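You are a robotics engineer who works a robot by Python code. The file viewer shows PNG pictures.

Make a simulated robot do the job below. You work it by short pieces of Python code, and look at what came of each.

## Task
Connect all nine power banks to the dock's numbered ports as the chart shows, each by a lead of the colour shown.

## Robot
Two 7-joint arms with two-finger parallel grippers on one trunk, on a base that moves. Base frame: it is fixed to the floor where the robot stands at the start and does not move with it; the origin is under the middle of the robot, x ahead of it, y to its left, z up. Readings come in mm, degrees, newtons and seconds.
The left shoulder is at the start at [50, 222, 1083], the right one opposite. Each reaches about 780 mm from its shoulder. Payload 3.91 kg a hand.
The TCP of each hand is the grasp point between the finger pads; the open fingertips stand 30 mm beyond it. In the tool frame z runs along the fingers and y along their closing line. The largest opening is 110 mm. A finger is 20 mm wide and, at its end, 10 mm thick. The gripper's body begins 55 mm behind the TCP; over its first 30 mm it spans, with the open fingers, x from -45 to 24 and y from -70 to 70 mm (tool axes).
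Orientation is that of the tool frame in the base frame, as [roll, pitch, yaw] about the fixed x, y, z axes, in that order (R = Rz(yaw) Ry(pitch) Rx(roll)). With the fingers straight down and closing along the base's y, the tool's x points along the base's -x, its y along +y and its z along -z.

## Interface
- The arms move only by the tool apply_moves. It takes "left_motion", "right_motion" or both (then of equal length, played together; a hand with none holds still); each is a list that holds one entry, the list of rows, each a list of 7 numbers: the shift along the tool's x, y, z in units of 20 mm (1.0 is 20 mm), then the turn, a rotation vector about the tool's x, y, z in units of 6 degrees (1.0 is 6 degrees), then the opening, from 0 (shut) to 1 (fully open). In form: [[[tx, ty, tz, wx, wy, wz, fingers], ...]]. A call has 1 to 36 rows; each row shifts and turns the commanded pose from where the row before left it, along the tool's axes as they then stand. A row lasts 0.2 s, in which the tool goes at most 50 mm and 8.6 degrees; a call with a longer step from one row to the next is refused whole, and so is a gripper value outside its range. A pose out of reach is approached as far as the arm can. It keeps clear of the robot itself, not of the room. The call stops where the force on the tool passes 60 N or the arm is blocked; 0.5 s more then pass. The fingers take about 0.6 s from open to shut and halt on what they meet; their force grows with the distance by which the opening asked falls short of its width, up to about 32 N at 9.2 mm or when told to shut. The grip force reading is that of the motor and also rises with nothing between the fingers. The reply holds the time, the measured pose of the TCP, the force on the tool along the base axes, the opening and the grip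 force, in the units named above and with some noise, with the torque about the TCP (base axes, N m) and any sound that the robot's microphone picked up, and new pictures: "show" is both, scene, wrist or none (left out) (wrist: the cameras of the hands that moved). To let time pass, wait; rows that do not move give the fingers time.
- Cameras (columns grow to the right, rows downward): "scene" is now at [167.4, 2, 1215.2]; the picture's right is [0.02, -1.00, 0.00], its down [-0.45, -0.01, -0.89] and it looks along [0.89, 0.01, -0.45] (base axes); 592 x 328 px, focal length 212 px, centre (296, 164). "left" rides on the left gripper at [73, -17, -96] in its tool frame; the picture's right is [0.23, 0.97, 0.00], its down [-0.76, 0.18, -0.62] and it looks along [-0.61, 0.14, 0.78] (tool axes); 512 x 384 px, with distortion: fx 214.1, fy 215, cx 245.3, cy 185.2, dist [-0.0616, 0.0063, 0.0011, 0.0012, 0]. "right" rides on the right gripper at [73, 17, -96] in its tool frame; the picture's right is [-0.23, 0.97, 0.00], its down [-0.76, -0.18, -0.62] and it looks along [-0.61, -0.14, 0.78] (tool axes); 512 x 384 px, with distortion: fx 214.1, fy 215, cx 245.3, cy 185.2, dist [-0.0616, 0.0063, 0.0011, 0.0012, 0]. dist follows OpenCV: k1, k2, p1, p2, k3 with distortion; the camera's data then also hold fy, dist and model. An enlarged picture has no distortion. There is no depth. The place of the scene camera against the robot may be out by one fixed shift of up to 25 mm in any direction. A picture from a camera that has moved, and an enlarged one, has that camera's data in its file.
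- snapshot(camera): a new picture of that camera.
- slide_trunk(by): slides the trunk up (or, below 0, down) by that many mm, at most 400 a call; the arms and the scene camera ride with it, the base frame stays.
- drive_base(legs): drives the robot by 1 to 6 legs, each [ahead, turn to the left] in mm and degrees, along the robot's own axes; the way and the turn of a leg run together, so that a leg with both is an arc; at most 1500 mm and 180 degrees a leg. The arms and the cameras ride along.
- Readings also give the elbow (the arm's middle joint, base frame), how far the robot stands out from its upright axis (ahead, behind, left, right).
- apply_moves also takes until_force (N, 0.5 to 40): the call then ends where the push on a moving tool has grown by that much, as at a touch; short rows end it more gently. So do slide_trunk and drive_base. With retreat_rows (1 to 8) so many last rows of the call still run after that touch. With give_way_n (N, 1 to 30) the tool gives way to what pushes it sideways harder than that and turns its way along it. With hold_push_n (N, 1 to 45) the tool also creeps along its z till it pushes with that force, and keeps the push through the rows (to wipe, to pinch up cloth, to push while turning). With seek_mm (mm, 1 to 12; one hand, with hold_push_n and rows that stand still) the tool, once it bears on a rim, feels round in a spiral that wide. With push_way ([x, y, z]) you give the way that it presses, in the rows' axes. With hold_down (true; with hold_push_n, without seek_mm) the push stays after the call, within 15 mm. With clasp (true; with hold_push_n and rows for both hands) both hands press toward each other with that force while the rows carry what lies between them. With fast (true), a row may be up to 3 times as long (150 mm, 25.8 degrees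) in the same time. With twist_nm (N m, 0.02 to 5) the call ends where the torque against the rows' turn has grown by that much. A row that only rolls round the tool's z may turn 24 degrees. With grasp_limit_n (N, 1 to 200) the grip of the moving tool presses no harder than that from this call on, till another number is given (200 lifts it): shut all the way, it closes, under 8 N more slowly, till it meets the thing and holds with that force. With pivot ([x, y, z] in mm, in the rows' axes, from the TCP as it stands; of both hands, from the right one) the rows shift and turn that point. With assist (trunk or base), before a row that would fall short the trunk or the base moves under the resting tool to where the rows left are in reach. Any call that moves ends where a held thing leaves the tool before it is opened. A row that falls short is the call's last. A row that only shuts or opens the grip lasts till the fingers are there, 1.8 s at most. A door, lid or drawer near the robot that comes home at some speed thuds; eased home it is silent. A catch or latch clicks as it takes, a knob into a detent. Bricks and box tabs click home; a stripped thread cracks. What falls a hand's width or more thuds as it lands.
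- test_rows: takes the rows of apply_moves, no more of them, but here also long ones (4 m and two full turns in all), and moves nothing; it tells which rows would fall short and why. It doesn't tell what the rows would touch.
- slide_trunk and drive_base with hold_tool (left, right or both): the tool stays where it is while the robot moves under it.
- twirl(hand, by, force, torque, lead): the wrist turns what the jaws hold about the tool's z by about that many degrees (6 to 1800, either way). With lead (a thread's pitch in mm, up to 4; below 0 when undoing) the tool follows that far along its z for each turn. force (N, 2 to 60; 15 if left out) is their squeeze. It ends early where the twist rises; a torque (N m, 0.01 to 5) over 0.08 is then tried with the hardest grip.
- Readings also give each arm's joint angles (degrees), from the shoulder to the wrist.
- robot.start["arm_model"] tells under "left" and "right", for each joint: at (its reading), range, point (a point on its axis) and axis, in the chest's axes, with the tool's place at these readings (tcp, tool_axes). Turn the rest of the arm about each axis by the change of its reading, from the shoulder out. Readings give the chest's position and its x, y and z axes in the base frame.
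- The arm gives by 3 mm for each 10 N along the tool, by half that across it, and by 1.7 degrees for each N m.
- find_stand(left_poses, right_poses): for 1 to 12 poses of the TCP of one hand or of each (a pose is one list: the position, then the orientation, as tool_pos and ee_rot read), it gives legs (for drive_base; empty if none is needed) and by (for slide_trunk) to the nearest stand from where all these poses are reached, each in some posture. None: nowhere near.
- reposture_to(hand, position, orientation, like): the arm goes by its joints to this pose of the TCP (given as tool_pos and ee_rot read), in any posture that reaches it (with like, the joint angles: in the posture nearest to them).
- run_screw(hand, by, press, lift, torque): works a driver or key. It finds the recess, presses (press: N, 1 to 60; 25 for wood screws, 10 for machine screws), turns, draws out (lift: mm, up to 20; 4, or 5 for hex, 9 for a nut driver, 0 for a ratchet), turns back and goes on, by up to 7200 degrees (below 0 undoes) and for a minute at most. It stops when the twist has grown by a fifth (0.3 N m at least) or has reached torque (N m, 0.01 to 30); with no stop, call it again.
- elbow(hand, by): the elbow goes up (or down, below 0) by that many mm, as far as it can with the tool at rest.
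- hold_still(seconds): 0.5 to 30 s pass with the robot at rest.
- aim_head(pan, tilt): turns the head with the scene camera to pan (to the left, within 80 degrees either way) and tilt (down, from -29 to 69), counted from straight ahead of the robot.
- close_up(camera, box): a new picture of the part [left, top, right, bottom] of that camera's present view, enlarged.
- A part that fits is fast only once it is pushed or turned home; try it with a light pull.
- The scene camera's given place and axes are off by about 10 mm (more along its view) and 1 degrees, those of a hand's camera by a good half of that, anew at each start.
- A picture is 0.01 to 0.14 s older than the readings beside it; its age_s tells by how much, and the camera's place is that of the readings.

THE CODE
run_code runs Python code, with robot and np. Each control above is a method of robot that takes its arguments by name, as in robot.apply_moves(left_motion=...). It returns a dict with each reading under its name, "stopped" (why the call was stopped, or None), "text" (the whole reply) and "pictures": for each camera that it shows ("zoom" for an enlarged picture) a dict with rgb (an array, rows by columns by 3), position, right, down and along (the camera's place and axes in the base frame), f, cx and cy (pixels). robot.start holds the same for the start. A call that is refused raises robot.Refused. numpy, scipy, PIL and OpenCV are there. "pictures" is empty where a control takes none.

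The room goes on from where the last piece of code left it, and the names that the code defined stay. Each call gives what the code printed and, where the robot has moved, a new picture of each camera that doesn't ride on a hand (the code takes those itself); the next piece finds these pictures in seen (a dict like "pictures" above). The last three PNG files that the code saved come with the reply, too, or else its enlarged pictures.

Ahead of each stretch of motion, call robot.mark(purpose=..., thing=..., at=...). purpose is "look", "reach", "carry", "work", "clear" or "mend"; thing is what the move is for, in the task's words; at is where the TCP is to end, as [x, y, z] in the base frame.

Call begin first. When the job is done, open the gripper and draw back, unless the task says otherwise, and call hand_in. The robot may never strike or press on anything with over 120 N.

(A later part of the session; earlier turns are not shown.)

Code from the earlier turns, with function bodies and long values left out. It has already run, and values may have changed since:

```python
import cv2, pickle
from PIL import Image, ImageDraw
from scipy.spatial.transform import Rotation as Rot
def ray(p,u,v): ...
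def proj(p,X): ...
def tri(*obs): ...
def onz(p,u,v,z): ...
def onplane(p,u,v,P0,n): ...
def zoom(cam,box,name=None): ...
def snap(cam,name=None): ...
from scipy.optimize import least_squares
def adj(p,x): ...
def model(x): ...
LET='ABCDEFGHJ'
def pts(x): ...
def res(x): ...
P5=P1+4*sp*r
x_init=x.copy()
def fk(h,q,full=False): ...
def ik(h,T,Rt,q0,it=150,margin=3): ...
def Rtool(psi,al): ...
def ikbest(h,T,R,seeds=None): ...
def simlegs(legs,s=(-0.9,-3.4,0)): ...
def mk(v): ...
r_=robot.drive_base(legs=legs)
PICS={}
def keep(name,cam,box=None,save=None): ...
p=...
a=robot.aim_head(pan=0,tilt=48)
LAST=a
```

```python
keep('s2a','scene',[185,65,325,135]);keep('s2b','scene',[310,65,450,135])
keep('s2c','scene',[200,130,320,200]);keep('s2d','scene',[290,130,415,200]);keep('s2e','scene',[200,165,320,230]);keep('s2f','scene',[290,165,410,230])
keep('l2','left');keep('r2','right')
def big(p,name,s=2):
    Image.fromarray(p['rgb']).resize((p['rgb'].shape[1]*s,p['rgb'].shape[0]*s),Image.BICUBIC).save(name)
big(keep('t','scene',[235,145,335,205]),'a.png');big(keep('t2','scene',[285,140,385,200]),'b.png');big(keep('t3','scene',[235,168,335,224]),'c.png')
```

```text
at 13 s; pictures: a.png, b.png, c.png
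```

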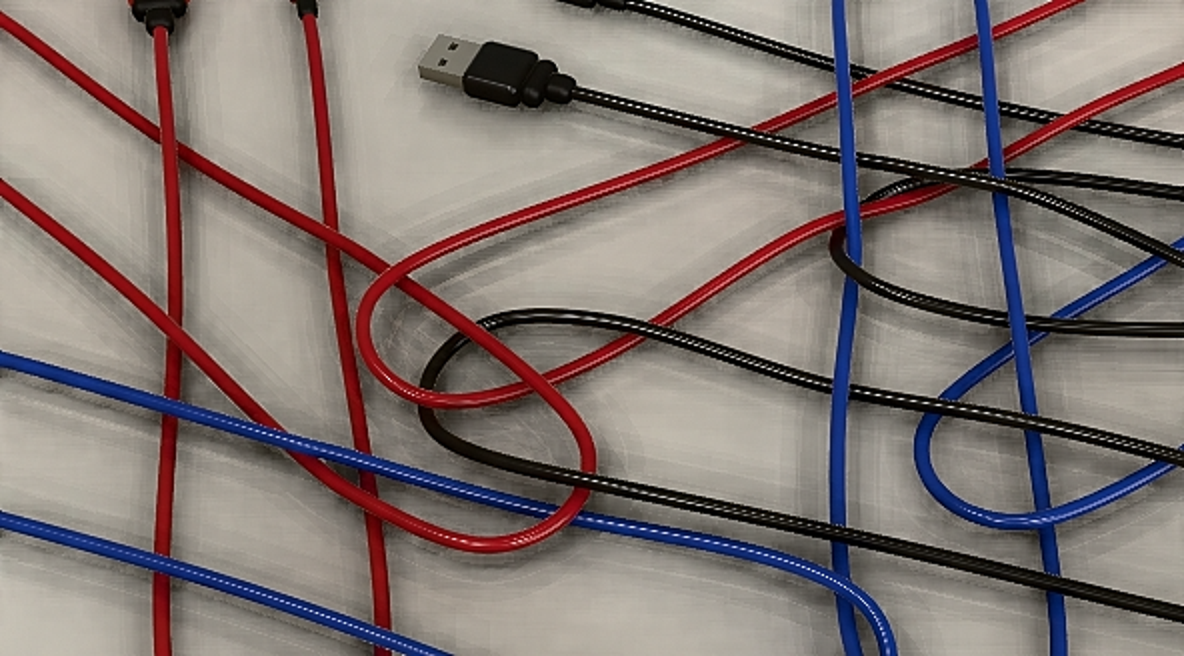

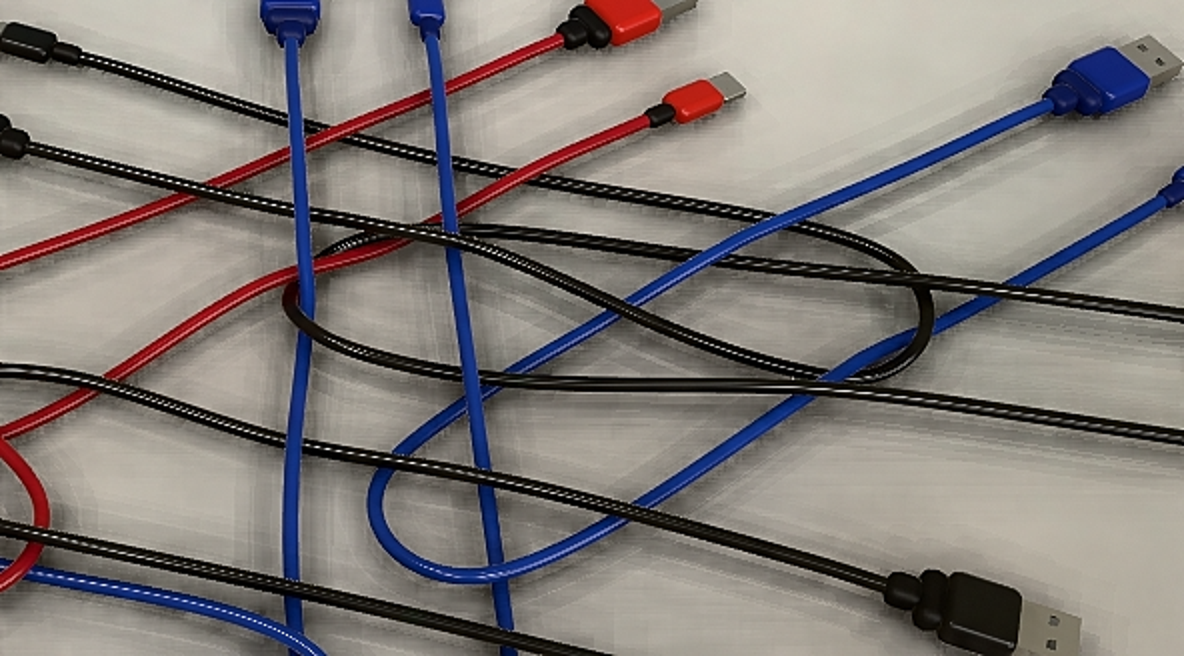

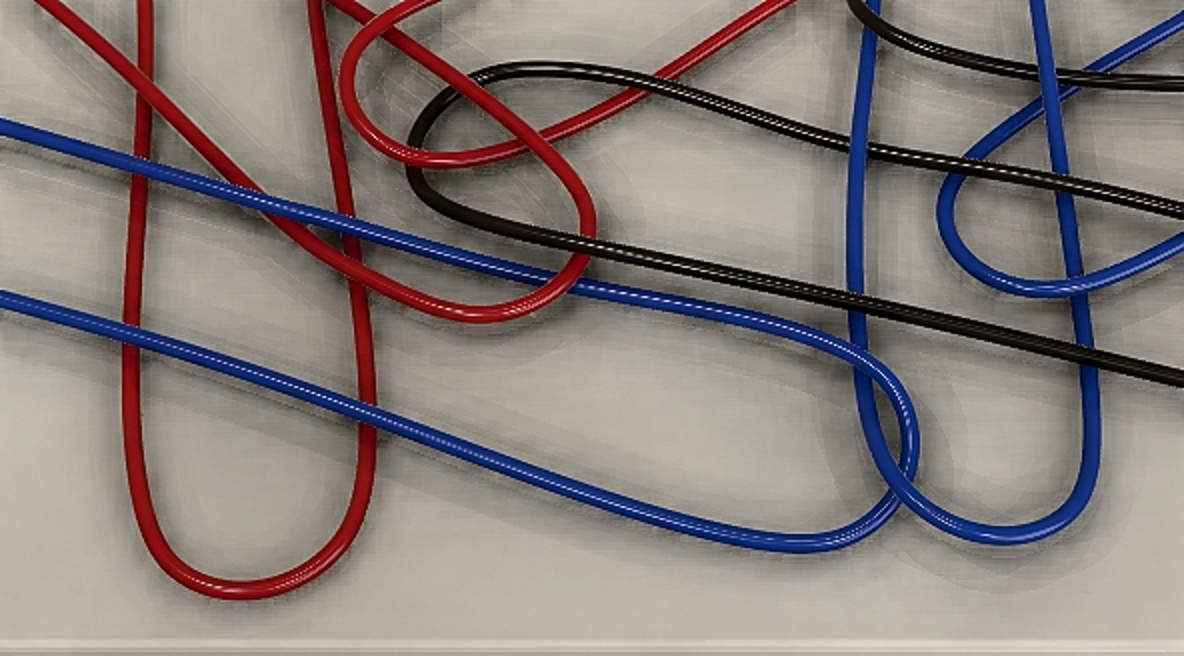

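```python
def mosaic(ims,cols,name,scale=1):
    h=max(i.shape[0] for i in ims);w=max(i.shape[1] for i in ims);rows=(len(ims)+cols-1)//cols
    M=np.zeros((rows*h,cols*w,3),np.uint8)
    for k,i in enumerate(ims): M[(k//cols)*h:(k//cols)*h+i.shape[0],(k%cols)*w:(k%cols)*w+i.shape[1]]=i
    im=Image.fromarray(M)
    if scale!=1: im=im.resize((int(im.width*scale),int(im.height*scale)),Image.BICUBIC)
    im.save(name)
cs=[(211,187),(215,150),(245,143),(275,152),(308,139),(338,141),(383,147),(401,170),(372,197)]
mosaic([zoom('scene',[u-18,v-10,u+18,v+10])['rgb'] for u,v in cs],3,'a.png',.75)
cs=[(212,110),(263,110),(315,110),(367,110),(202,84),(231,84),(260,84),(316,84),(402,84)]
mosaic([zoom('scene',[u-18,v-10,u+18,v+10])['rgb'] for u,v in cs],3,'b.png',.75)
```

```text
at 13 s; pictures: a.png, b.png
```

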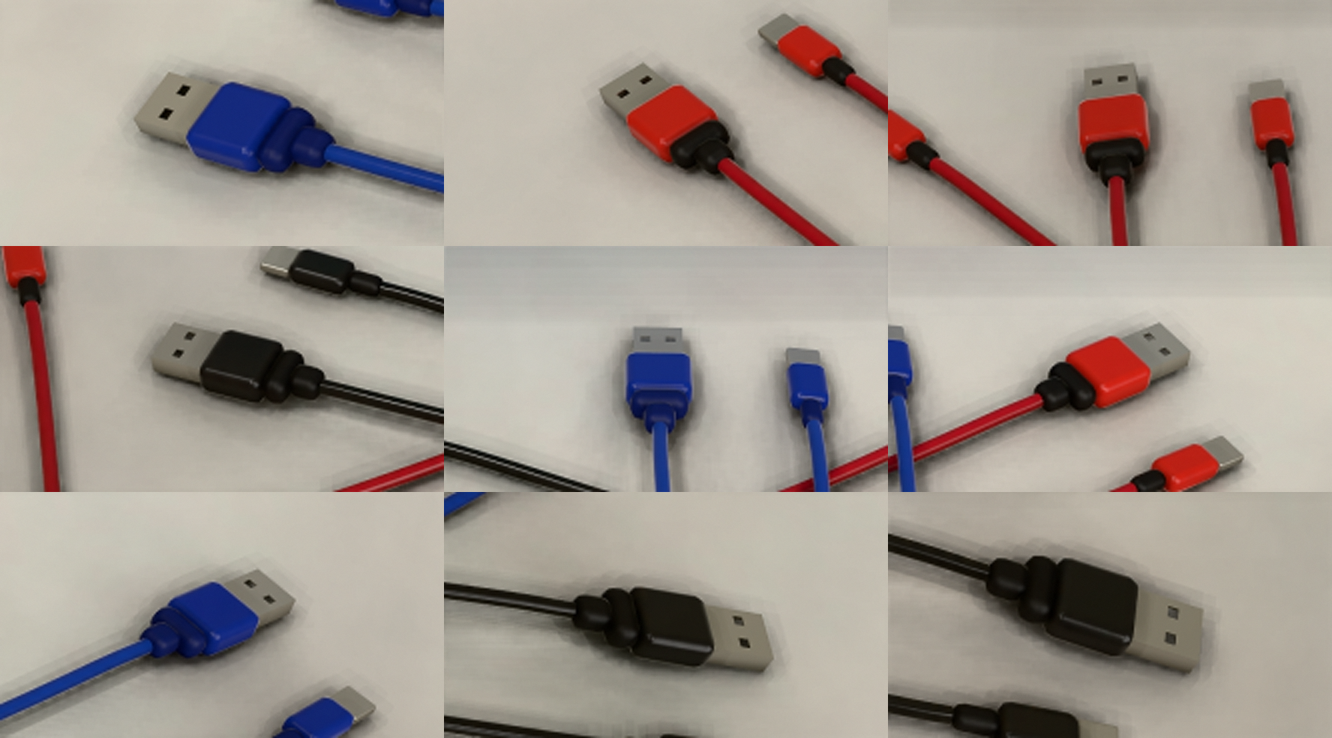

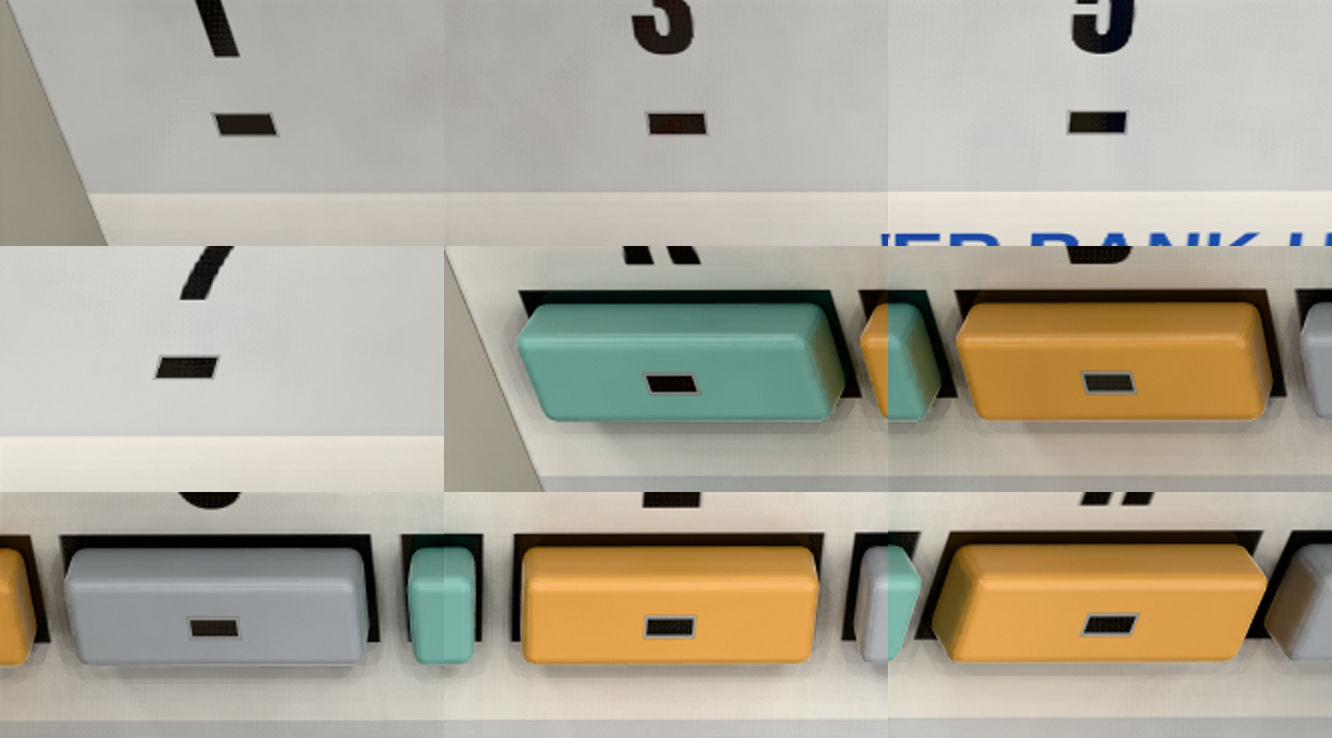

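```python
from scipy import ndimage as ndi
keep('l2a','left',[10,140,130,230]);keep('l2b','left',[150,150,270,240]);keep('r2a','right',[200,165,360,285]);keep('r2b','right',[395,135,512,223])
CAL={'scene':x_init[6:12].copy(),'left':x_init[12:18].copy(),'right':x_init[18:24].copy()}
DK=np.array([31.39,*P5,69.53,15.7,82.15])
def dockpts(DK):
    th=np.radians(DK[0]);n=np.array([np.cos(th),np.sin(th),0]);l=np.array([-np.sin(th),np.cos(th),0]);P={}
    for i in range(9):
        P['p%d'%(i+1)]=DK[1:4]-l*DK[4]*(i-4);P[LET[i]]=P['p%d'%(i+1)]-n*DK[5]+np.array([0,0,DK[6]])
    return P
def darkblobs(rgb,thr=70):
    g=rgb.astype(float).max(2);lab,N=ndi.label(g<thr);out=[]
    for i,s in enumerate(ndi.find_objects(lab)):
        m=lab[s]==i+1
        if m.sum()<8: continue
        yy,xx=np.nonzero(m);c=np.cov(np.stack([xx,yy]));w=np.linalg.eigvalsh(c)
        fill=m.sum()/(12*np.sqrt(max(w[0]*w[1],1e-6)))
        out.append((xx.mean()+s[1].start,yy.mean()+s[0].start,m.sum(),fill,np.sqrt(12*w[1]),np.sqrt(12*max(w[0],0))))
    return np.array(out).reshape(-1,6)
def detect(p,q,P,tol=25,thr=70):
    B=darkblobs(p['rgb'],thr);o={};h,w=p['rgb'].shape[:2]
    for k,X in P.items():
        if (X-q['position'])@q['along']<20: continue
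        uv=proj(q,X)[0]
        if not(5<uv[0]<w-5 and 5<uv[1]<h-5): continue
        th=np.radians(DK[0]);l=np.array([-np.sin(th),np.cos(th),0]);W=12.5 if k[0]=='p' else 9
        L=np.linalg.norm(proj(q,X+l*W/2)[0]-proj(q,X-l*W/2)[0])
        ok=(B[:,3]>.88)&(B[:,4]>.7*L)&(B[:,4]<1.35*L)&(B[:,5]<.7*L)
        if not ok.any(): continue
        b=B[ok];d=np.hypot(*(b[:,:2]-uv).T);j=d.argmin()
        if d[j]<tol: o[k]=b[j,:2]
    return o
ims=[];OBS={}
for nm in 's1a s1b s2a s2b l1a l1b r1a r1b l2a l2b r2a r2b'.split():
    p=PICS[nm];q=adj(p,CAL[p['cam']]);P=dockpts(DK);o=detect(p,q,P,thr=80);OBS[nm]=o
    im=p['rgb'].copy()
    for k,X in P.items(): u,v=proj(q,X)[0];cv2.circle(im,(int(u),int(v)),3,(255,0,255),1)
    for k,(u,v) in o.items(): cv2.circle(im,(int(u),int(v)),9,(0,255,0),1)
    ims.append(im);print(nm,list(o))
mosaic(ims[:4],2,'a.png');mosaic(ims[4:8],2,'b.png');mosaic(ims[8:],2,'c.png')
```

```text
s1a ['p1', 'A', 'p2', 'B', 'p3', 'C', 'p4', 'D', 'p5', 'E']
s1b ['p6', 'F', 'p7', 'G', 'p8', 'H', 'p9', 'J']
s2a ['p1', 'A', 'p2', 'B', 'p3', 'C', 'p4', 'D', 'p5', 'E']
s2b ['p6', 'F', 'p7', 'p8', 'p9']
l1a ['p7', 'G', 'p8', 'H', 'p9', 'J']
l1b ['p1', 'A', 'p2', 'B', 'p3', 'C', 'p4', 'D']
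r1a ['p5', 'E', 'p6', 'F', 'p7', 'G', 'p8', 'H', 'p9', 'J']
r1b ['p1', 'p2']
l2a ['p7', 'G', 'p8', 'H', 'J']
l2b ['p1', 'A', 'p2', 'B', 'p3', 'C', 'p4', 'D']
r2a ['E', 'F', 'G', 'p8', 'H', 'p9', 'J']
r2b ['p1', 'A', 'p2', 'B']
at 13 s; pictures: a.png, b.png, c.png
```

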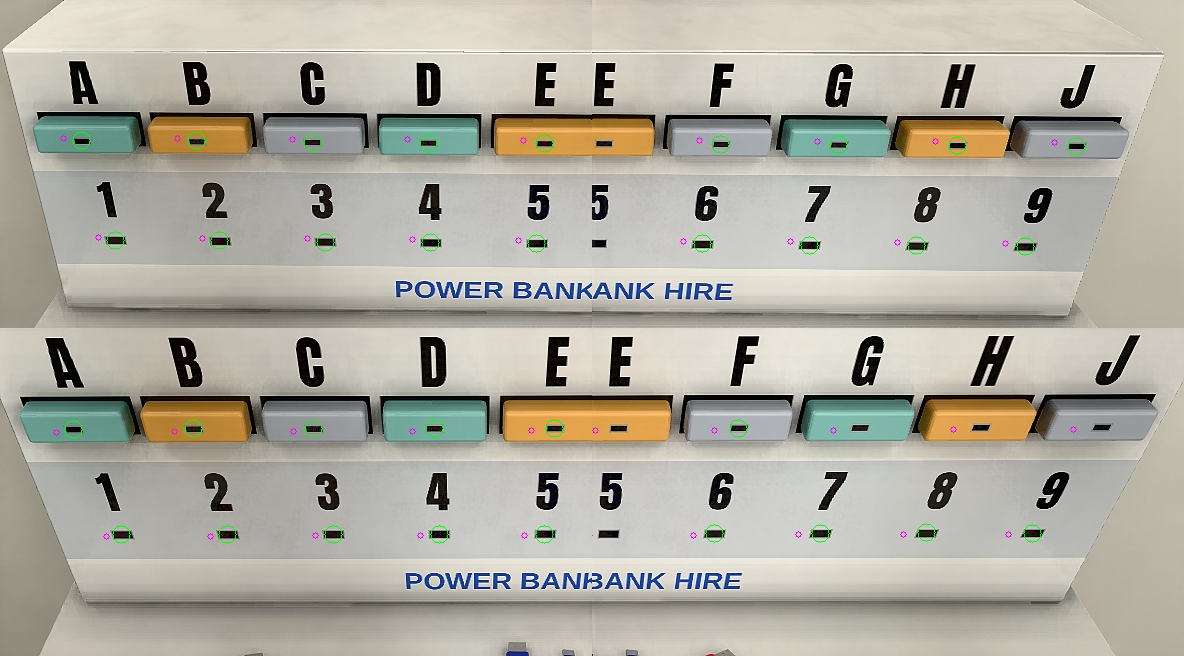

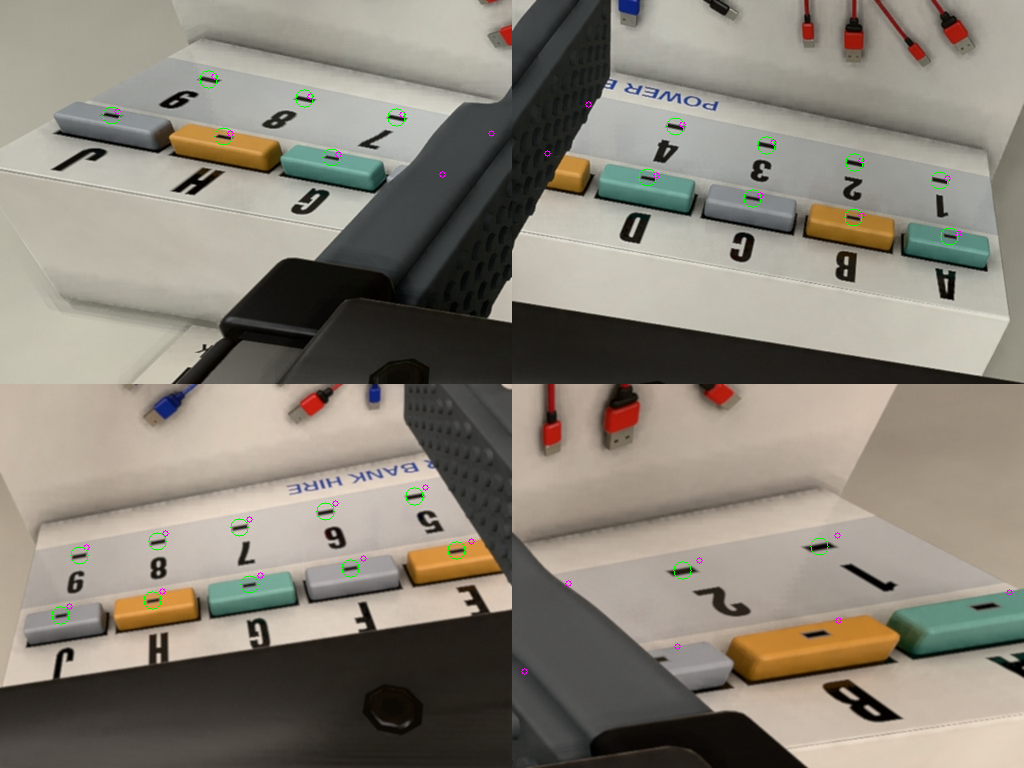

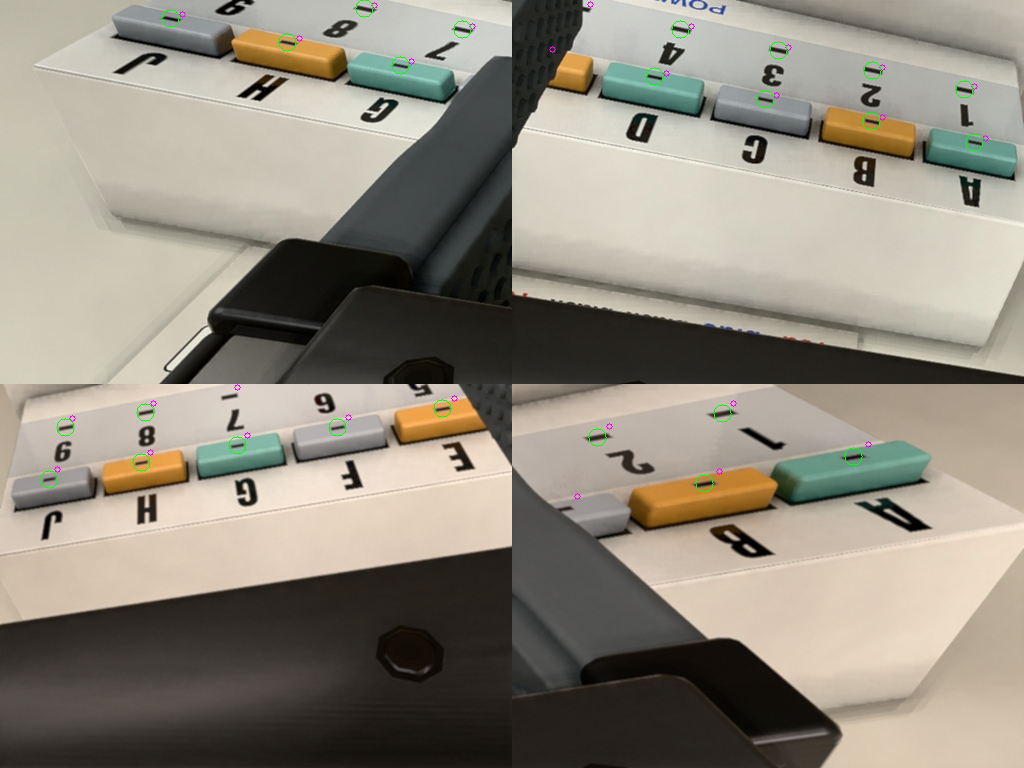

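```python
HD=np.radians(32.05);Rb=Rot.from_euler('z',HD).as_matrix()
def stkey(p): return (p['cam'],)+tuple(np.round(p['position'],1))
SH=np.zeros(3)
def cal(p,CALd=None,SHd=None,st=None):
    CALd=CALd or CAL; x=np.array(CALd[p['cam']],float)
    if st is not None: x=x+st
    q=adj(p,x)
    if p['cam']=='scene': q['position']=q['position']+Rb@(SH if SHd is None else SHd)
    return q
FREE={}   # name -> initial xyz of free points ; OBS[pic][name]=uv
def BA(verbose=True,fixdims=False):
    global DK,SH,ST
    names=[k for k in OBS if len(OBS[k])];sts=sorted({stkey(PICS[k]) for k in names});si={s:i for i,s in enumerate(sts)}
    fr=sorted(FREE)
    x0=np.r_[DK,CAL['scene'],CAL['left'],CAL['right'],SH,np.concatenate([ST.get(s,np.zeros(6)) for s in sts]),np.concatenate([FREE[k] for k in fr]) if fr else []]
    o0=28+6*len(sts)
    def un(x):
        P=dockpts(x[:7]);P.update({k:x[o0+3*i:o0+3*i+3] for i,k in enumerate(fr)})
        return P,{'scene':x[7:13],'left':x[13:19],'right':x[19:25]},x[25:28]
    def f(x,det=False):
        P,C,sh=un(x);e=[];d={}
        for nm in names:
            p=PICS[nm];i=si[stkey(p)];q=cal(p,C,sh,x[28+6*i:34+6*i]);ks=list(OBS[nm])
            r_=proj(q,np.array([P[k] for k in ks]))-np.array([OBS[nm][k] for k in ks]);d[nm]=r_
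            sg=np.array([[max(.3,p['f']/2500) if k not in FREE else max(.6,p['f']/1000)] for k in ks]);e.append((r_/sg).ravel())
        if det: return d
        e+=[C['scene']/[6,6,10,.7,.7,.7],C['left']/[3.5,3.5,5,.45,.45,.45],C['right']/[3.5,3.5,5,.45,.45,.45],sh/13]
        e.append((x[28:o0].reshape(-1,6)/[.5,.5,.5,.06,.06,.06]).ravel())
        return np.concatenate(e)
    s=least_squares(f,x0,loss='soft_l1',x_scale='jac');x=s.x
    DK=x[:7];P,C,SH=un(x);CAL.update({k:v.copy() for k,v in C.items()})
    for k in fr: FREE[k]=P[k].copy()
    ST={s_:x[28+6*i:34+6*i] for s_,i in si.items()}
    cov=np.linalg.pinv(s.jac.T@s.jac);sd=np.sqrt(np.diag(cov))
    if verbose:
        print('DK',DK,'+-',sd[:7]);print('scene',CAL['scene'],SH);print('left',CAL['left'],'+-',sd[13:19]);print('right',CAL['right'],'+-',sd[19:25])
        d=f(x,True);print({k:round(float(np.sqrt((v**2).mean())),2) for k,v in d.items()})
        print('station max',np.abs(x[28:o0].reshape(-1,6)).max(0))
ST={}
BA()
def calp(p): return cal(p,st=ST.get(stkey(p)))
for nm in list(OBS):
    OBS[nm]=detect(PICS[nm],calp(PICS[nm]),dockpts(DK),tol=4,thr=80)
BA()
```

```text
DK [ 31.65 846.61  66.57 864.21  71.24  15.79  84.03] +- [0.21 5.16 3.87 7.01 0.6  0.49 0.73]
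scene [-2.54  4.77 17.58 -0.59  0.01  0.28] [-4.49 26.98 -7.69]
left [-0.4  -1.2  -6.73 -0.08  0.06 -0.68] +- [2.86 2.84 5.7  0.32 0.15 0.18]
right [ 0.53  1.66  4.63 -0.66 -0.41  0.41] +- [2.89 2.84 5.79 0.33 0.16 0.17]
{'s1a': 0.2, 's1b': 0.14, 's2a': 0.15, 's2b': 0.13, 'l1a': 0.13, 'l1b': 0.08, 'r1a': 0.11, 'r1b': 0.07, 'l2a': 0.09, 'l2b': 0.09, 'r2a': 0.11, 'r2b': 0.14}
station max [0.29 0.25 0.34 0.03 0.03 0.01]
DK [ 31.66 846.39  66.53 864.31  71.22  15.79  84.04] +- [0.2  5.13 3.86 6.97 0.59 0.49 0.72]
scene [-2.55  4.78 17.73 -0.58  0.01  0.27] [-4.72 27.02 -7.71]
left [-0.46 -1.23 -6.78 -0.07  0.07 -0.69] +- [2.86 2.84 5.7  0.31 0.15 0.17]
right [ 0.59  1.69  4.61 -0.65 -0.41  0.39] +- [2.89 2.85 5.79 0.32 0.15 0.17]
{'s1a': 0.2, 's1b': 0.15, 's2a': 0.15, 's2b': 0.14, 'l1a': 0.13, 'l1b': 0.08, 'r1a': 0.11, 'r1b': 0.09, 'l2a': 0.09, 'l2b': 0.09, 'r2a': 0.12, 'r2b': 0.14}
station max [0.29 0.25 0.3  0.03 0.03 0.01]
at 13 s; pictures: none, as the robot has not moved
```

```python
def toolpose(a,h):
    return np.array(a[h+'_tool_pos'],float),Rot.from_euler('xyz',a[h+'_ee_rot'],degrees=True).as_matrix()
for h in('left','right'):
    T,R=toolpose(LAST,h);p=PICS[h[0]+'2'];print(h,R.T@(p['position']-T),np.round(R.T@p['right'],4).tolist(),np.round(R.T@p['down'],4).tolist(),np.round(R.T@p['along'],4).tolist())
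f1=keep('fl1','left',[95,120,195,220]);f2=keep('fl2','left',[295,155,395,255]);f3=keep('fr1','right',[90,150,190,250]);f4=keep('fr2','right',[325,110,425,210])
def br(i): return (255*(i/255.)**.5).astype(np.uint8)
ims=[]
for h,fs in(('left',(f1,f2)),('right',(f3,f4))):
    T,R=toolpose(LAST,h)
    for p in fs:
        im=br(p['rgb']).copy();q=calp(p)
        for sy in(-1,1):
            for y in(55,65):
                pl=np.array([[10,sy*y,-20],[10,sy*y,30],[-10,sy*y,30],[-10,sy*y,-20]])
                cv2.polylines(im,[np.int32(proj(q,pl@R.T+T))],False,(255,0,0) if y==55 else (0,255,0),1)
        ims.append(im)
mosaic(ims,2,'a.png',1.4)
```

```text
left [ 73.35 -19.16 -96.83] [0.2271, 0.9739, 0.0001] [-0.7617, 0.1777, -0.623] [-0.6067, 0.1414, 0.7823]
right [ 72.81  18.29 -95.  ] [-0.2278, 0.9737, 0.0003] [-0.761, -0.1778, -0.624] [-0.6075, -0.1424, 0.7815]
at 13 s; pictures: a.png
```

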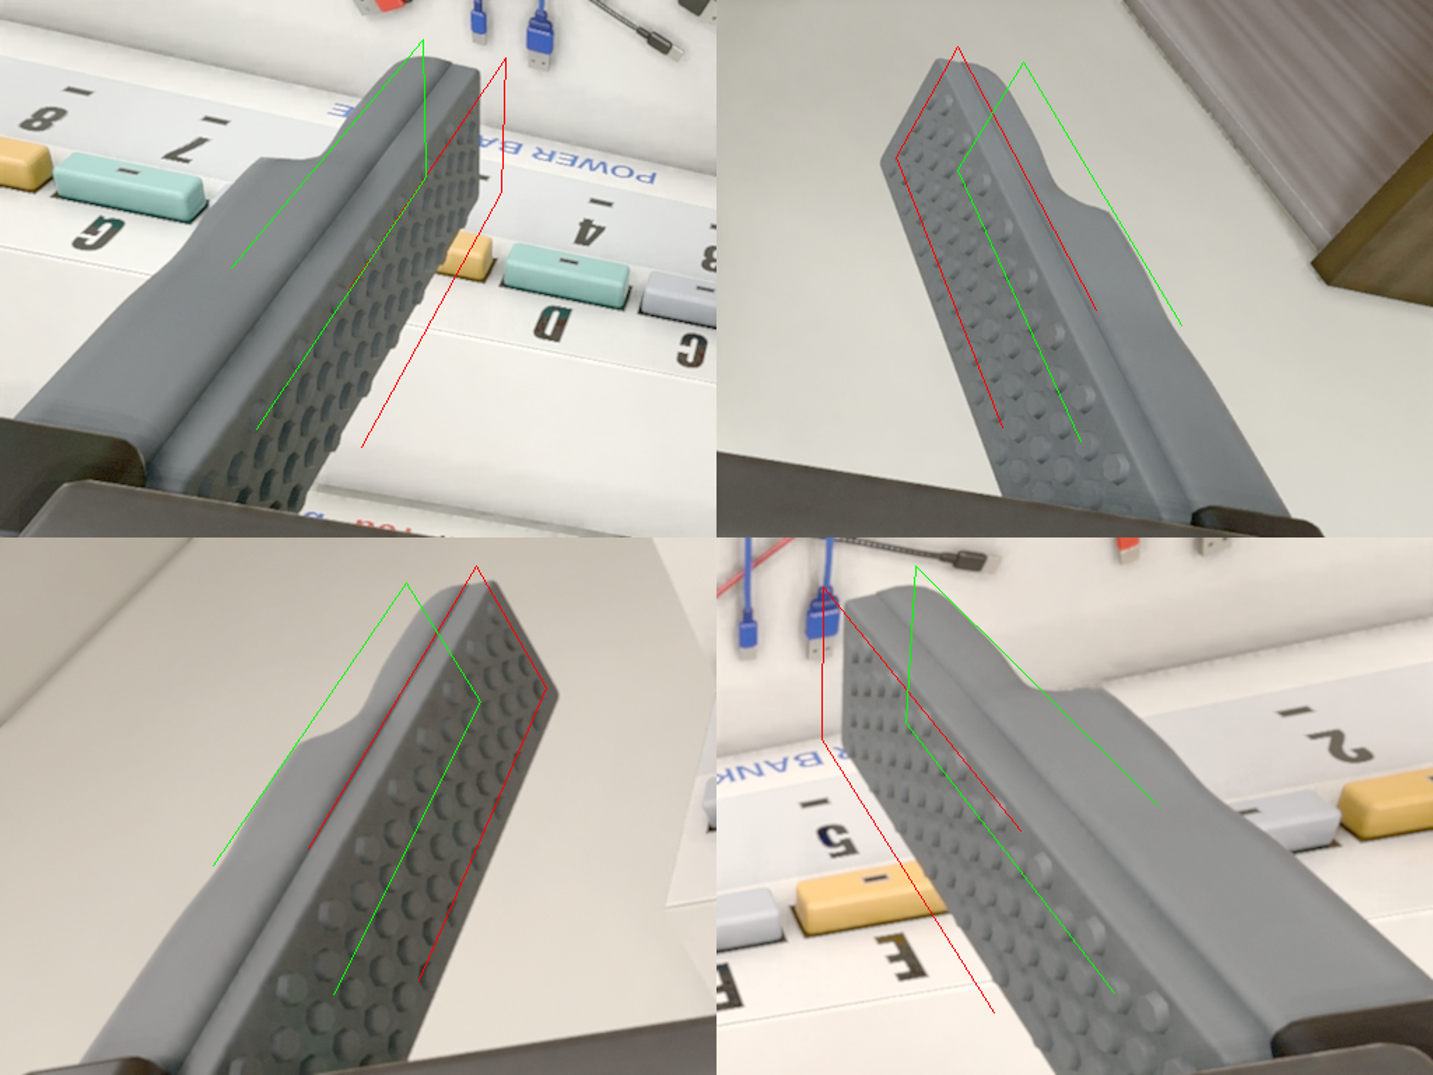

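```python
for k in('l1','l2','r1','r2'): print(k,PICS[k]['position'],PICS[k]['along'].tolist())
def grid(im,step=20):
    im=im.copy()
    for u in range(0,im.shape[1],step):
        cv2.line(im,(u,0),(u,6 if u%100 else 14),(255,255,0),1)
    for v in range(0,im.shape[0],step):
        cv2.line(im,(0,v),(6 if v%100 else 14,v),(255,255,0),1)
    return im
g=[keep('gl1','left',[135,122,191,172]),keep('gl2','left',[298,160,354,210]),keep('gr1','right',[135,150,191,200]),keep('gr2','right',[318,112,374,162])]
mosaic([br(p['rgb']) for p in g],2,'a.png',1.5)
```

```text
l1 [ 449.    12.2 1353.2] [0.4398, 0.4428, -0.7814]
l2 [ 448.9   10.6 1422.7] [0.44, 0.4429, -0.7812]
r1 [ 637.8 -222.7 1255.9] [0.5905, 0.2006, -0.7817]
r2 [ 636.9 -223.9 1325.3] [0.5903, 0.2022, -0.7815]
at 13 s; pictures: a.png
```

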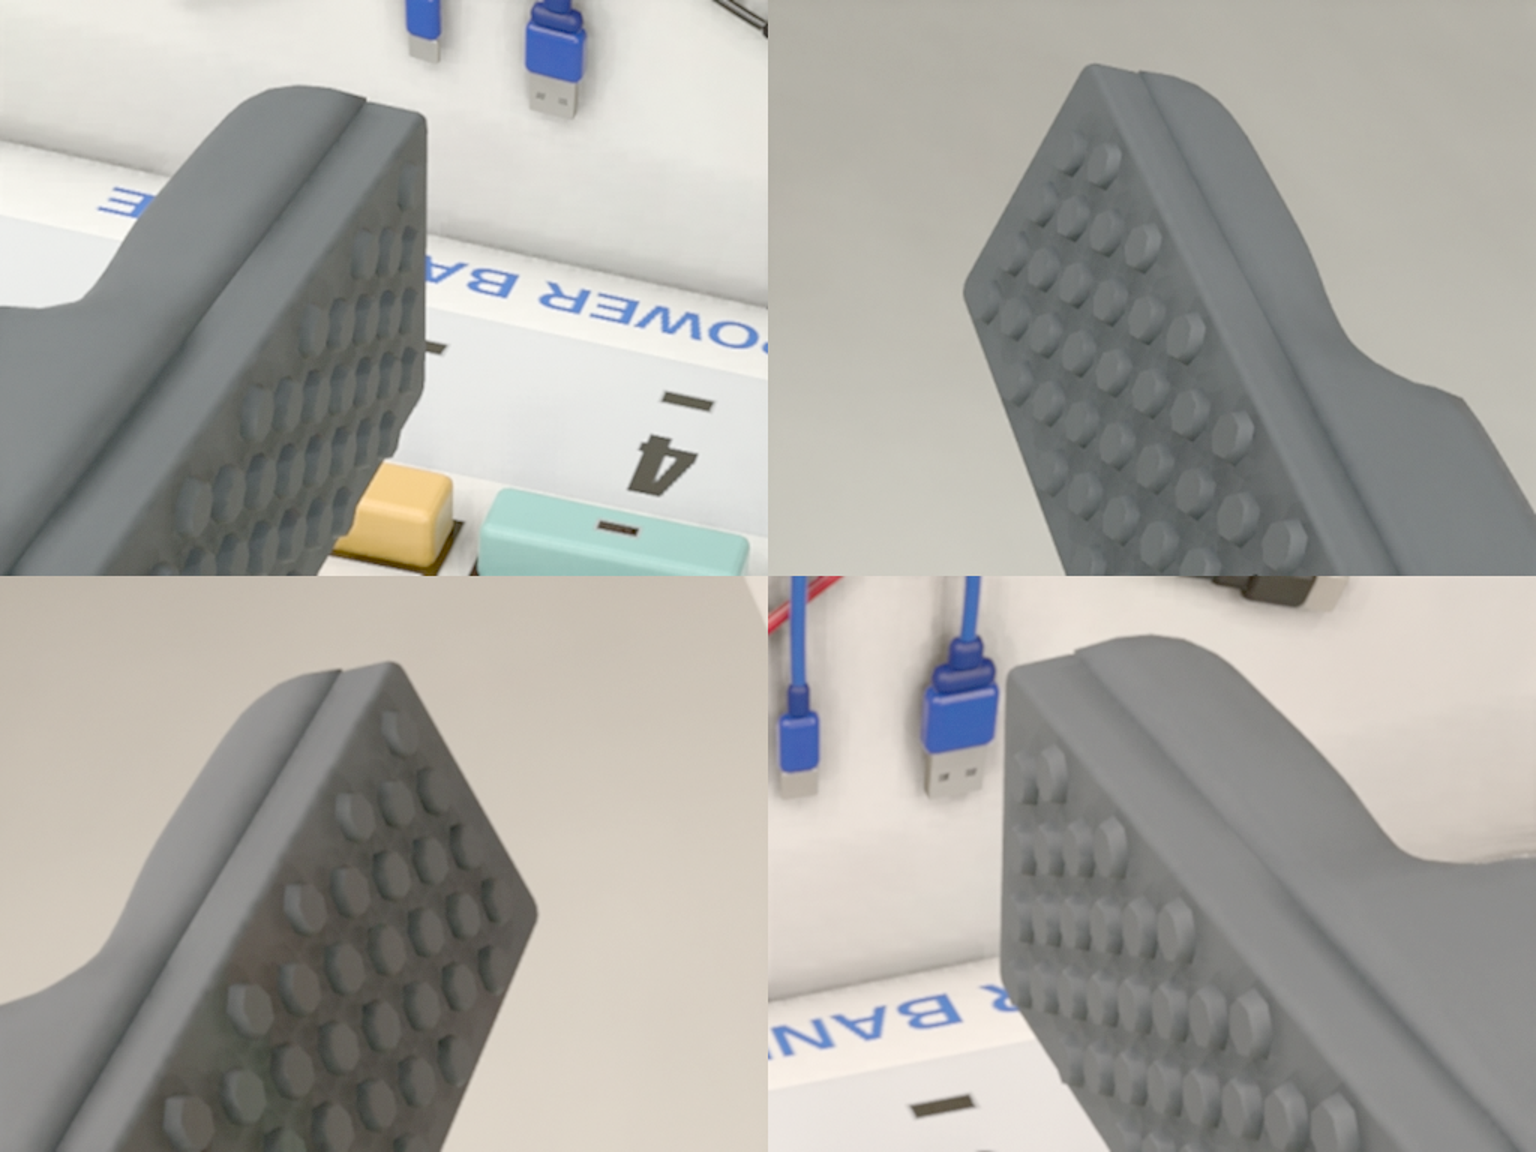

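```python
def ortho(M):
    U,_,Vt=np.linalg.svd(M);return U@Vt
MP={'left':np.array([73,-17,-96.]),'right':np.array([73,17,-96.])}
MR={'left':ortho(np.array([[0.2275,0.9738,0],[-0.7613,0.1778,-0.6235],[-0.6071,0.1419,0.7819]]).T),'right':ortho(np.array([[-0.2275,0.9738,0],[-0.7613,-0.1778,-0.6235],[-0.6071,-0.1419,0.7819]]).T)}
def camtool(p):
    h=p['cam'];Rc=ortho(np.stack([p['right'],p['down'],p['along']],1));R=Rc@MR[h].T
    return p['position']-R@MP[h],R
FOBS=[('gl1',(1,-1),(426,115)),('gl1',(-1,-1),(424,392)),('gl2',(1,1),(322,62)),('gl2',(-1,1),(194,293)),('gr1',(1,-1),(397,84)),('gr1',(-1,-1),(539,338)),('gr2',(1,1),(239,94)),('gr2',(-1,1),(232,401))]
FG=np.array([9.8,55.5,29.8])
def BA(verbose=True):
    global DK,SH,ST,FG
    names=[k for k in OBS if len(OBS[k])];sts=sorted({stkey(PICS[k]) for k in names});si={s:i for i,s in enumerate(sts)}
    fr=sorted(FREE)
    x0=np.r_[DK,CAL['scene'],CAL['left'],CAL['right'],SH,FG,np.concatenate([ST.get(s,np.zeros(6)) for s in sts]),np.concatenate([FREE[k] for k in fr]) if fr else []]
    o0=31+6*len(sts)
    CT={nm:camtool(PICS[nm]) for nm,_,_ in FOBS}
    def un(x):
        P=dockpts(x[:7]);P.update({k:x[o0+3*i:o0+3*i+3] for i,k in enumerate(fr)})
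        return P,{'scene':x[7:13],'left':x[13:19],'right':x[19:25]},x[25:28]
    def f(x,det=False):
        P,C,sh=un(x);e=[];d={}
        for nm in names:
            p=PICS[nm];i=si[stkey(p)];q=cal(p,C,sh,x[31+6*i:37+6*i]);ks=list(OBS[nm])
            r_=proj(q,np.array([P[k] for k in ks]))-np.array([OBS[nm][k] for k in ks]);d[nm]=r_
            sg=np.array([[max(.3,p['f']/2500) if k not in FREE else max(.6,p['f']/1000)] for k in ks]);e.append((r_/sg).ravel())
        fe=[]
        for nm,(sx,sy),uv in FOBS:
            T,R=CT[nm];fe.append(proj(cal(PICS[nm],C,sh),T+R@(x[28:31]*[sx,sy,1]))[0]-(np.array(uv)/1.5-.17))
        d['fing']=np.array(fe)
        if det: return d
        e.append(np.array(fe).ravel()/2.5);e.append((x[28:31]-[9.8,55.5,29.8])/.4)
        e+=[C['scene']/[6,6,10,.7,.7,.7],C['left']/[3.5,3.5,5,.45,.45,.45],C['right']/[3.5,3.5,5,.45,.45,.45],sh/13]
        e.append((x[31:o0].reshape(-1,6)/[.5,.5,.5,.06,.06,.06]).ravel())
        return np.concatenate(e)
    s=least_squares(f,x0,loss='soft_l1',x_scale='jac',max_nfev=40);x=s.x
    DK=x[:7];P,C,SH=un(x);CAL.update({k:v.copy() for k,v in C.items()});FG=x[28:31]
    for k in fr: FREE[k]=P[k].copy()
    ST={s_:x[31+6*i:37+6*i] for s_,i in si.items()}
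    cov=np.linalg.pinv(s.jac.T@s.jac);sd=np.sqrt(np.diag(cov))
    if verbose:
        print('DK',DK,'+-',sd[:7]);print('scene',CAL['scene'],SH);print('left',CAL['left'],'+-',sd[13:19]);print('right',CAL['right'],'+-',sd[19:25]);print('FG',FG)
        d=f(x,True);print({k:round(float(np.sqrt((v**2).mean())),2) for k,v in d.items()})
        print('station max',np.abs(x[31:o0].reshape(-1,6)).max(0))
BA()
```

```text
DK [ 31.69 846.82  67.06 861.52  71.63  15.91  84.52] +- [0.09 1.79 1.08 2.23 0.18 0.41 0.25]
scene [-2.55  5.32 17.71 -0.56 -0.01  0.26] [-6.77 27.36 -8.28]
left [ 0.59 -2.36 -8.34 -0.09  0.11 -0.7 ] +- [0.31 0.74 1.16 0.25 0.1  0.07]
right [-0.37  0.45  4.59 -0.67 -0.38  0.39] +- [0.25 0.75 1.1  0.28 0.08 0.09]
FG [ 9.6  55.42 29.79]
{'s1a': 0.2, 's1b': 0.15, 's2a': 0.15, 's2b': 0.14, 'l1a': 0.11, 'l1b': 0.1, 'r1a': 0.11, 'r1b': 0.08, 'l2a': 0.1, 'l2b': 0.1, 'r2a': 0.12, 'r2b': 0.14, 'fing': 1.27}
station max [0.33 0.36 0.39 0.03 0.03 0.02]
at 13 s; pictures: none, as the robot has not moved
```

```python
def setW():
    global RW,OW
    RW=Rot.from_euler('z',DK[0],degrees=True).as_matrix();OW=np.array([DK[1],DK[2],0])
setW()
def toW(X): return (np.asarray(X,float)-OW)@RW
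def toB(X): return np.asarray(X,float)@RW.T+OW
X,e=tri((calp(PICS['gl1']),551/1.5,98.5/1.5),(calp(PICS['gr2']),189/1.5,199/1.5));print(toW(X),e)
def orthoview(ps,z,xr,yr,s=3,name=None,gridmm=20):
    # picture: up = +X (to the dock), left = +Y
    xs=np.arange(xr[1],xr[0],-1/s);ys=np.arange(yr[1],yr[0],-1/s)
    G=np.stack(np.meshgrid(xs,ys,indexing='ij')+[np.full((len(xs),len(ys)),float(z))],-1) if isinstance(np.meshgrid(xs,ys),list) else np.stack(list(np.meshgrid(xs,ys,indexing='ij'))+[np.full((len(xs),len(ys)),float(z))],-1)
    B=toB(G.reshape(-1,3));out=np.zeros(G.shape,np.uint8);best=np.full(G.shape[:2],-1e9)
    for p in ps:
        q=calp(p);uv=proj(q,B).reshape(G.shape[:2]+(2,)).astype(np.float32);h,w=p['rgb'].shape[:2]
        m=np.minimum(np.minimum(uv[...,0],w-1-uv[...,0]),np.minimum(uv[...,1],h-1-uv[...,1]))
        im=cv2.remap(p['rgb'],uv[...,0],uv[...,1],cv2.INTER_CUBIC);k=(m>0)&(m>best);out[k]=im[k];best[k]=m[k]
    if gridmm:
        ov=out.copy()
        for x_ in np.arange(np.ceil(xr[0]/gridmm)*gridmm,xr[1],gridmm):
            v=int(round((xr[1]-x_)*s));cv2.line(ov,(0,v),(out.shape[1],v),(0,160,0),1)
        for y_ in np.arange(np.ceil(yr[0]/gridmm)*gridmm,yr[1],gridmm):
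            u=int(round((yr[1]-y_)*s));cv2.line(ov,(u,0),(u,out.shape[0]),(0,160,0),1)
        out=cv2.addWeighted(ov,.3,out,.7,0)
        for x_ in np.arange(np.ceil(xr[0]/gridmm)*gridmm,xr[1],gridmm): cv2.putText(out,'%d'%x_,(2,int(round((xr[1]-x_)*s))-2),0,.38,(0,90,0),1)
        for y_ in np.arange(np.ceil(yr[0]/gridmm)*gridmm,yr[1],gridmm): cv2.putText(out,'%d'%y_,(int(round((yr[1]-y_)*s))+2,11),0,.38,(0,90,0),1)
    if name: Image.fromarray(out).save(name)
    return out
def tiles(cam,Wpts,bw=100,bh=56):
    p=calp(snapk(cam));uv=proj(p,toB(Wpts));H_,W_=p['rgb'].shape[:2]
    u0,v0=np.maximum(uv.min(0)-3,0);u1,v1=np.minimum(uv.max(0)+3,[W_,H_]);out=[]
    nu=max(1,int(np.ceil((u1-u0-6)/(bw-6))));nv=max(1,int(np.ceil((v1-v0-6)/(bh-6))))
    for u in (np.linspace(u0,u1-bw,nu) if nu>1 else [(u0+u1-bw)/2]):
        for v in (np.linspace(v0,v1-bh,nv) if nv>1 else [(v0+v1-bh)/2]):
            u=min(max(u,0),W_-bw);v=min(max(v,0),H_-bh);out.append(keep('_',cam,[u,v,u+bw,v+bh]))
    return out
def snapk(cam): return keep('_',cam)
ZT=toW(X)[2]-6.2;print(ZT)
TS=tiles('scene',[[0,310,ZT],[0,-310,ZT],[-320,310,ZT],[-320,-310,ZT]])
o=orthoview(TS,ZT+4,(-330,0),(-20,320),4,'a.png');o=orthoview(TS,ZT+4,(-330,0),(-280,60),4,'b.png')
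```

```text
[-51.76  18.69 806.94] [0.1, 0.1]
800.7378527160439
at 13 s; pictures: a.png, b.png
```

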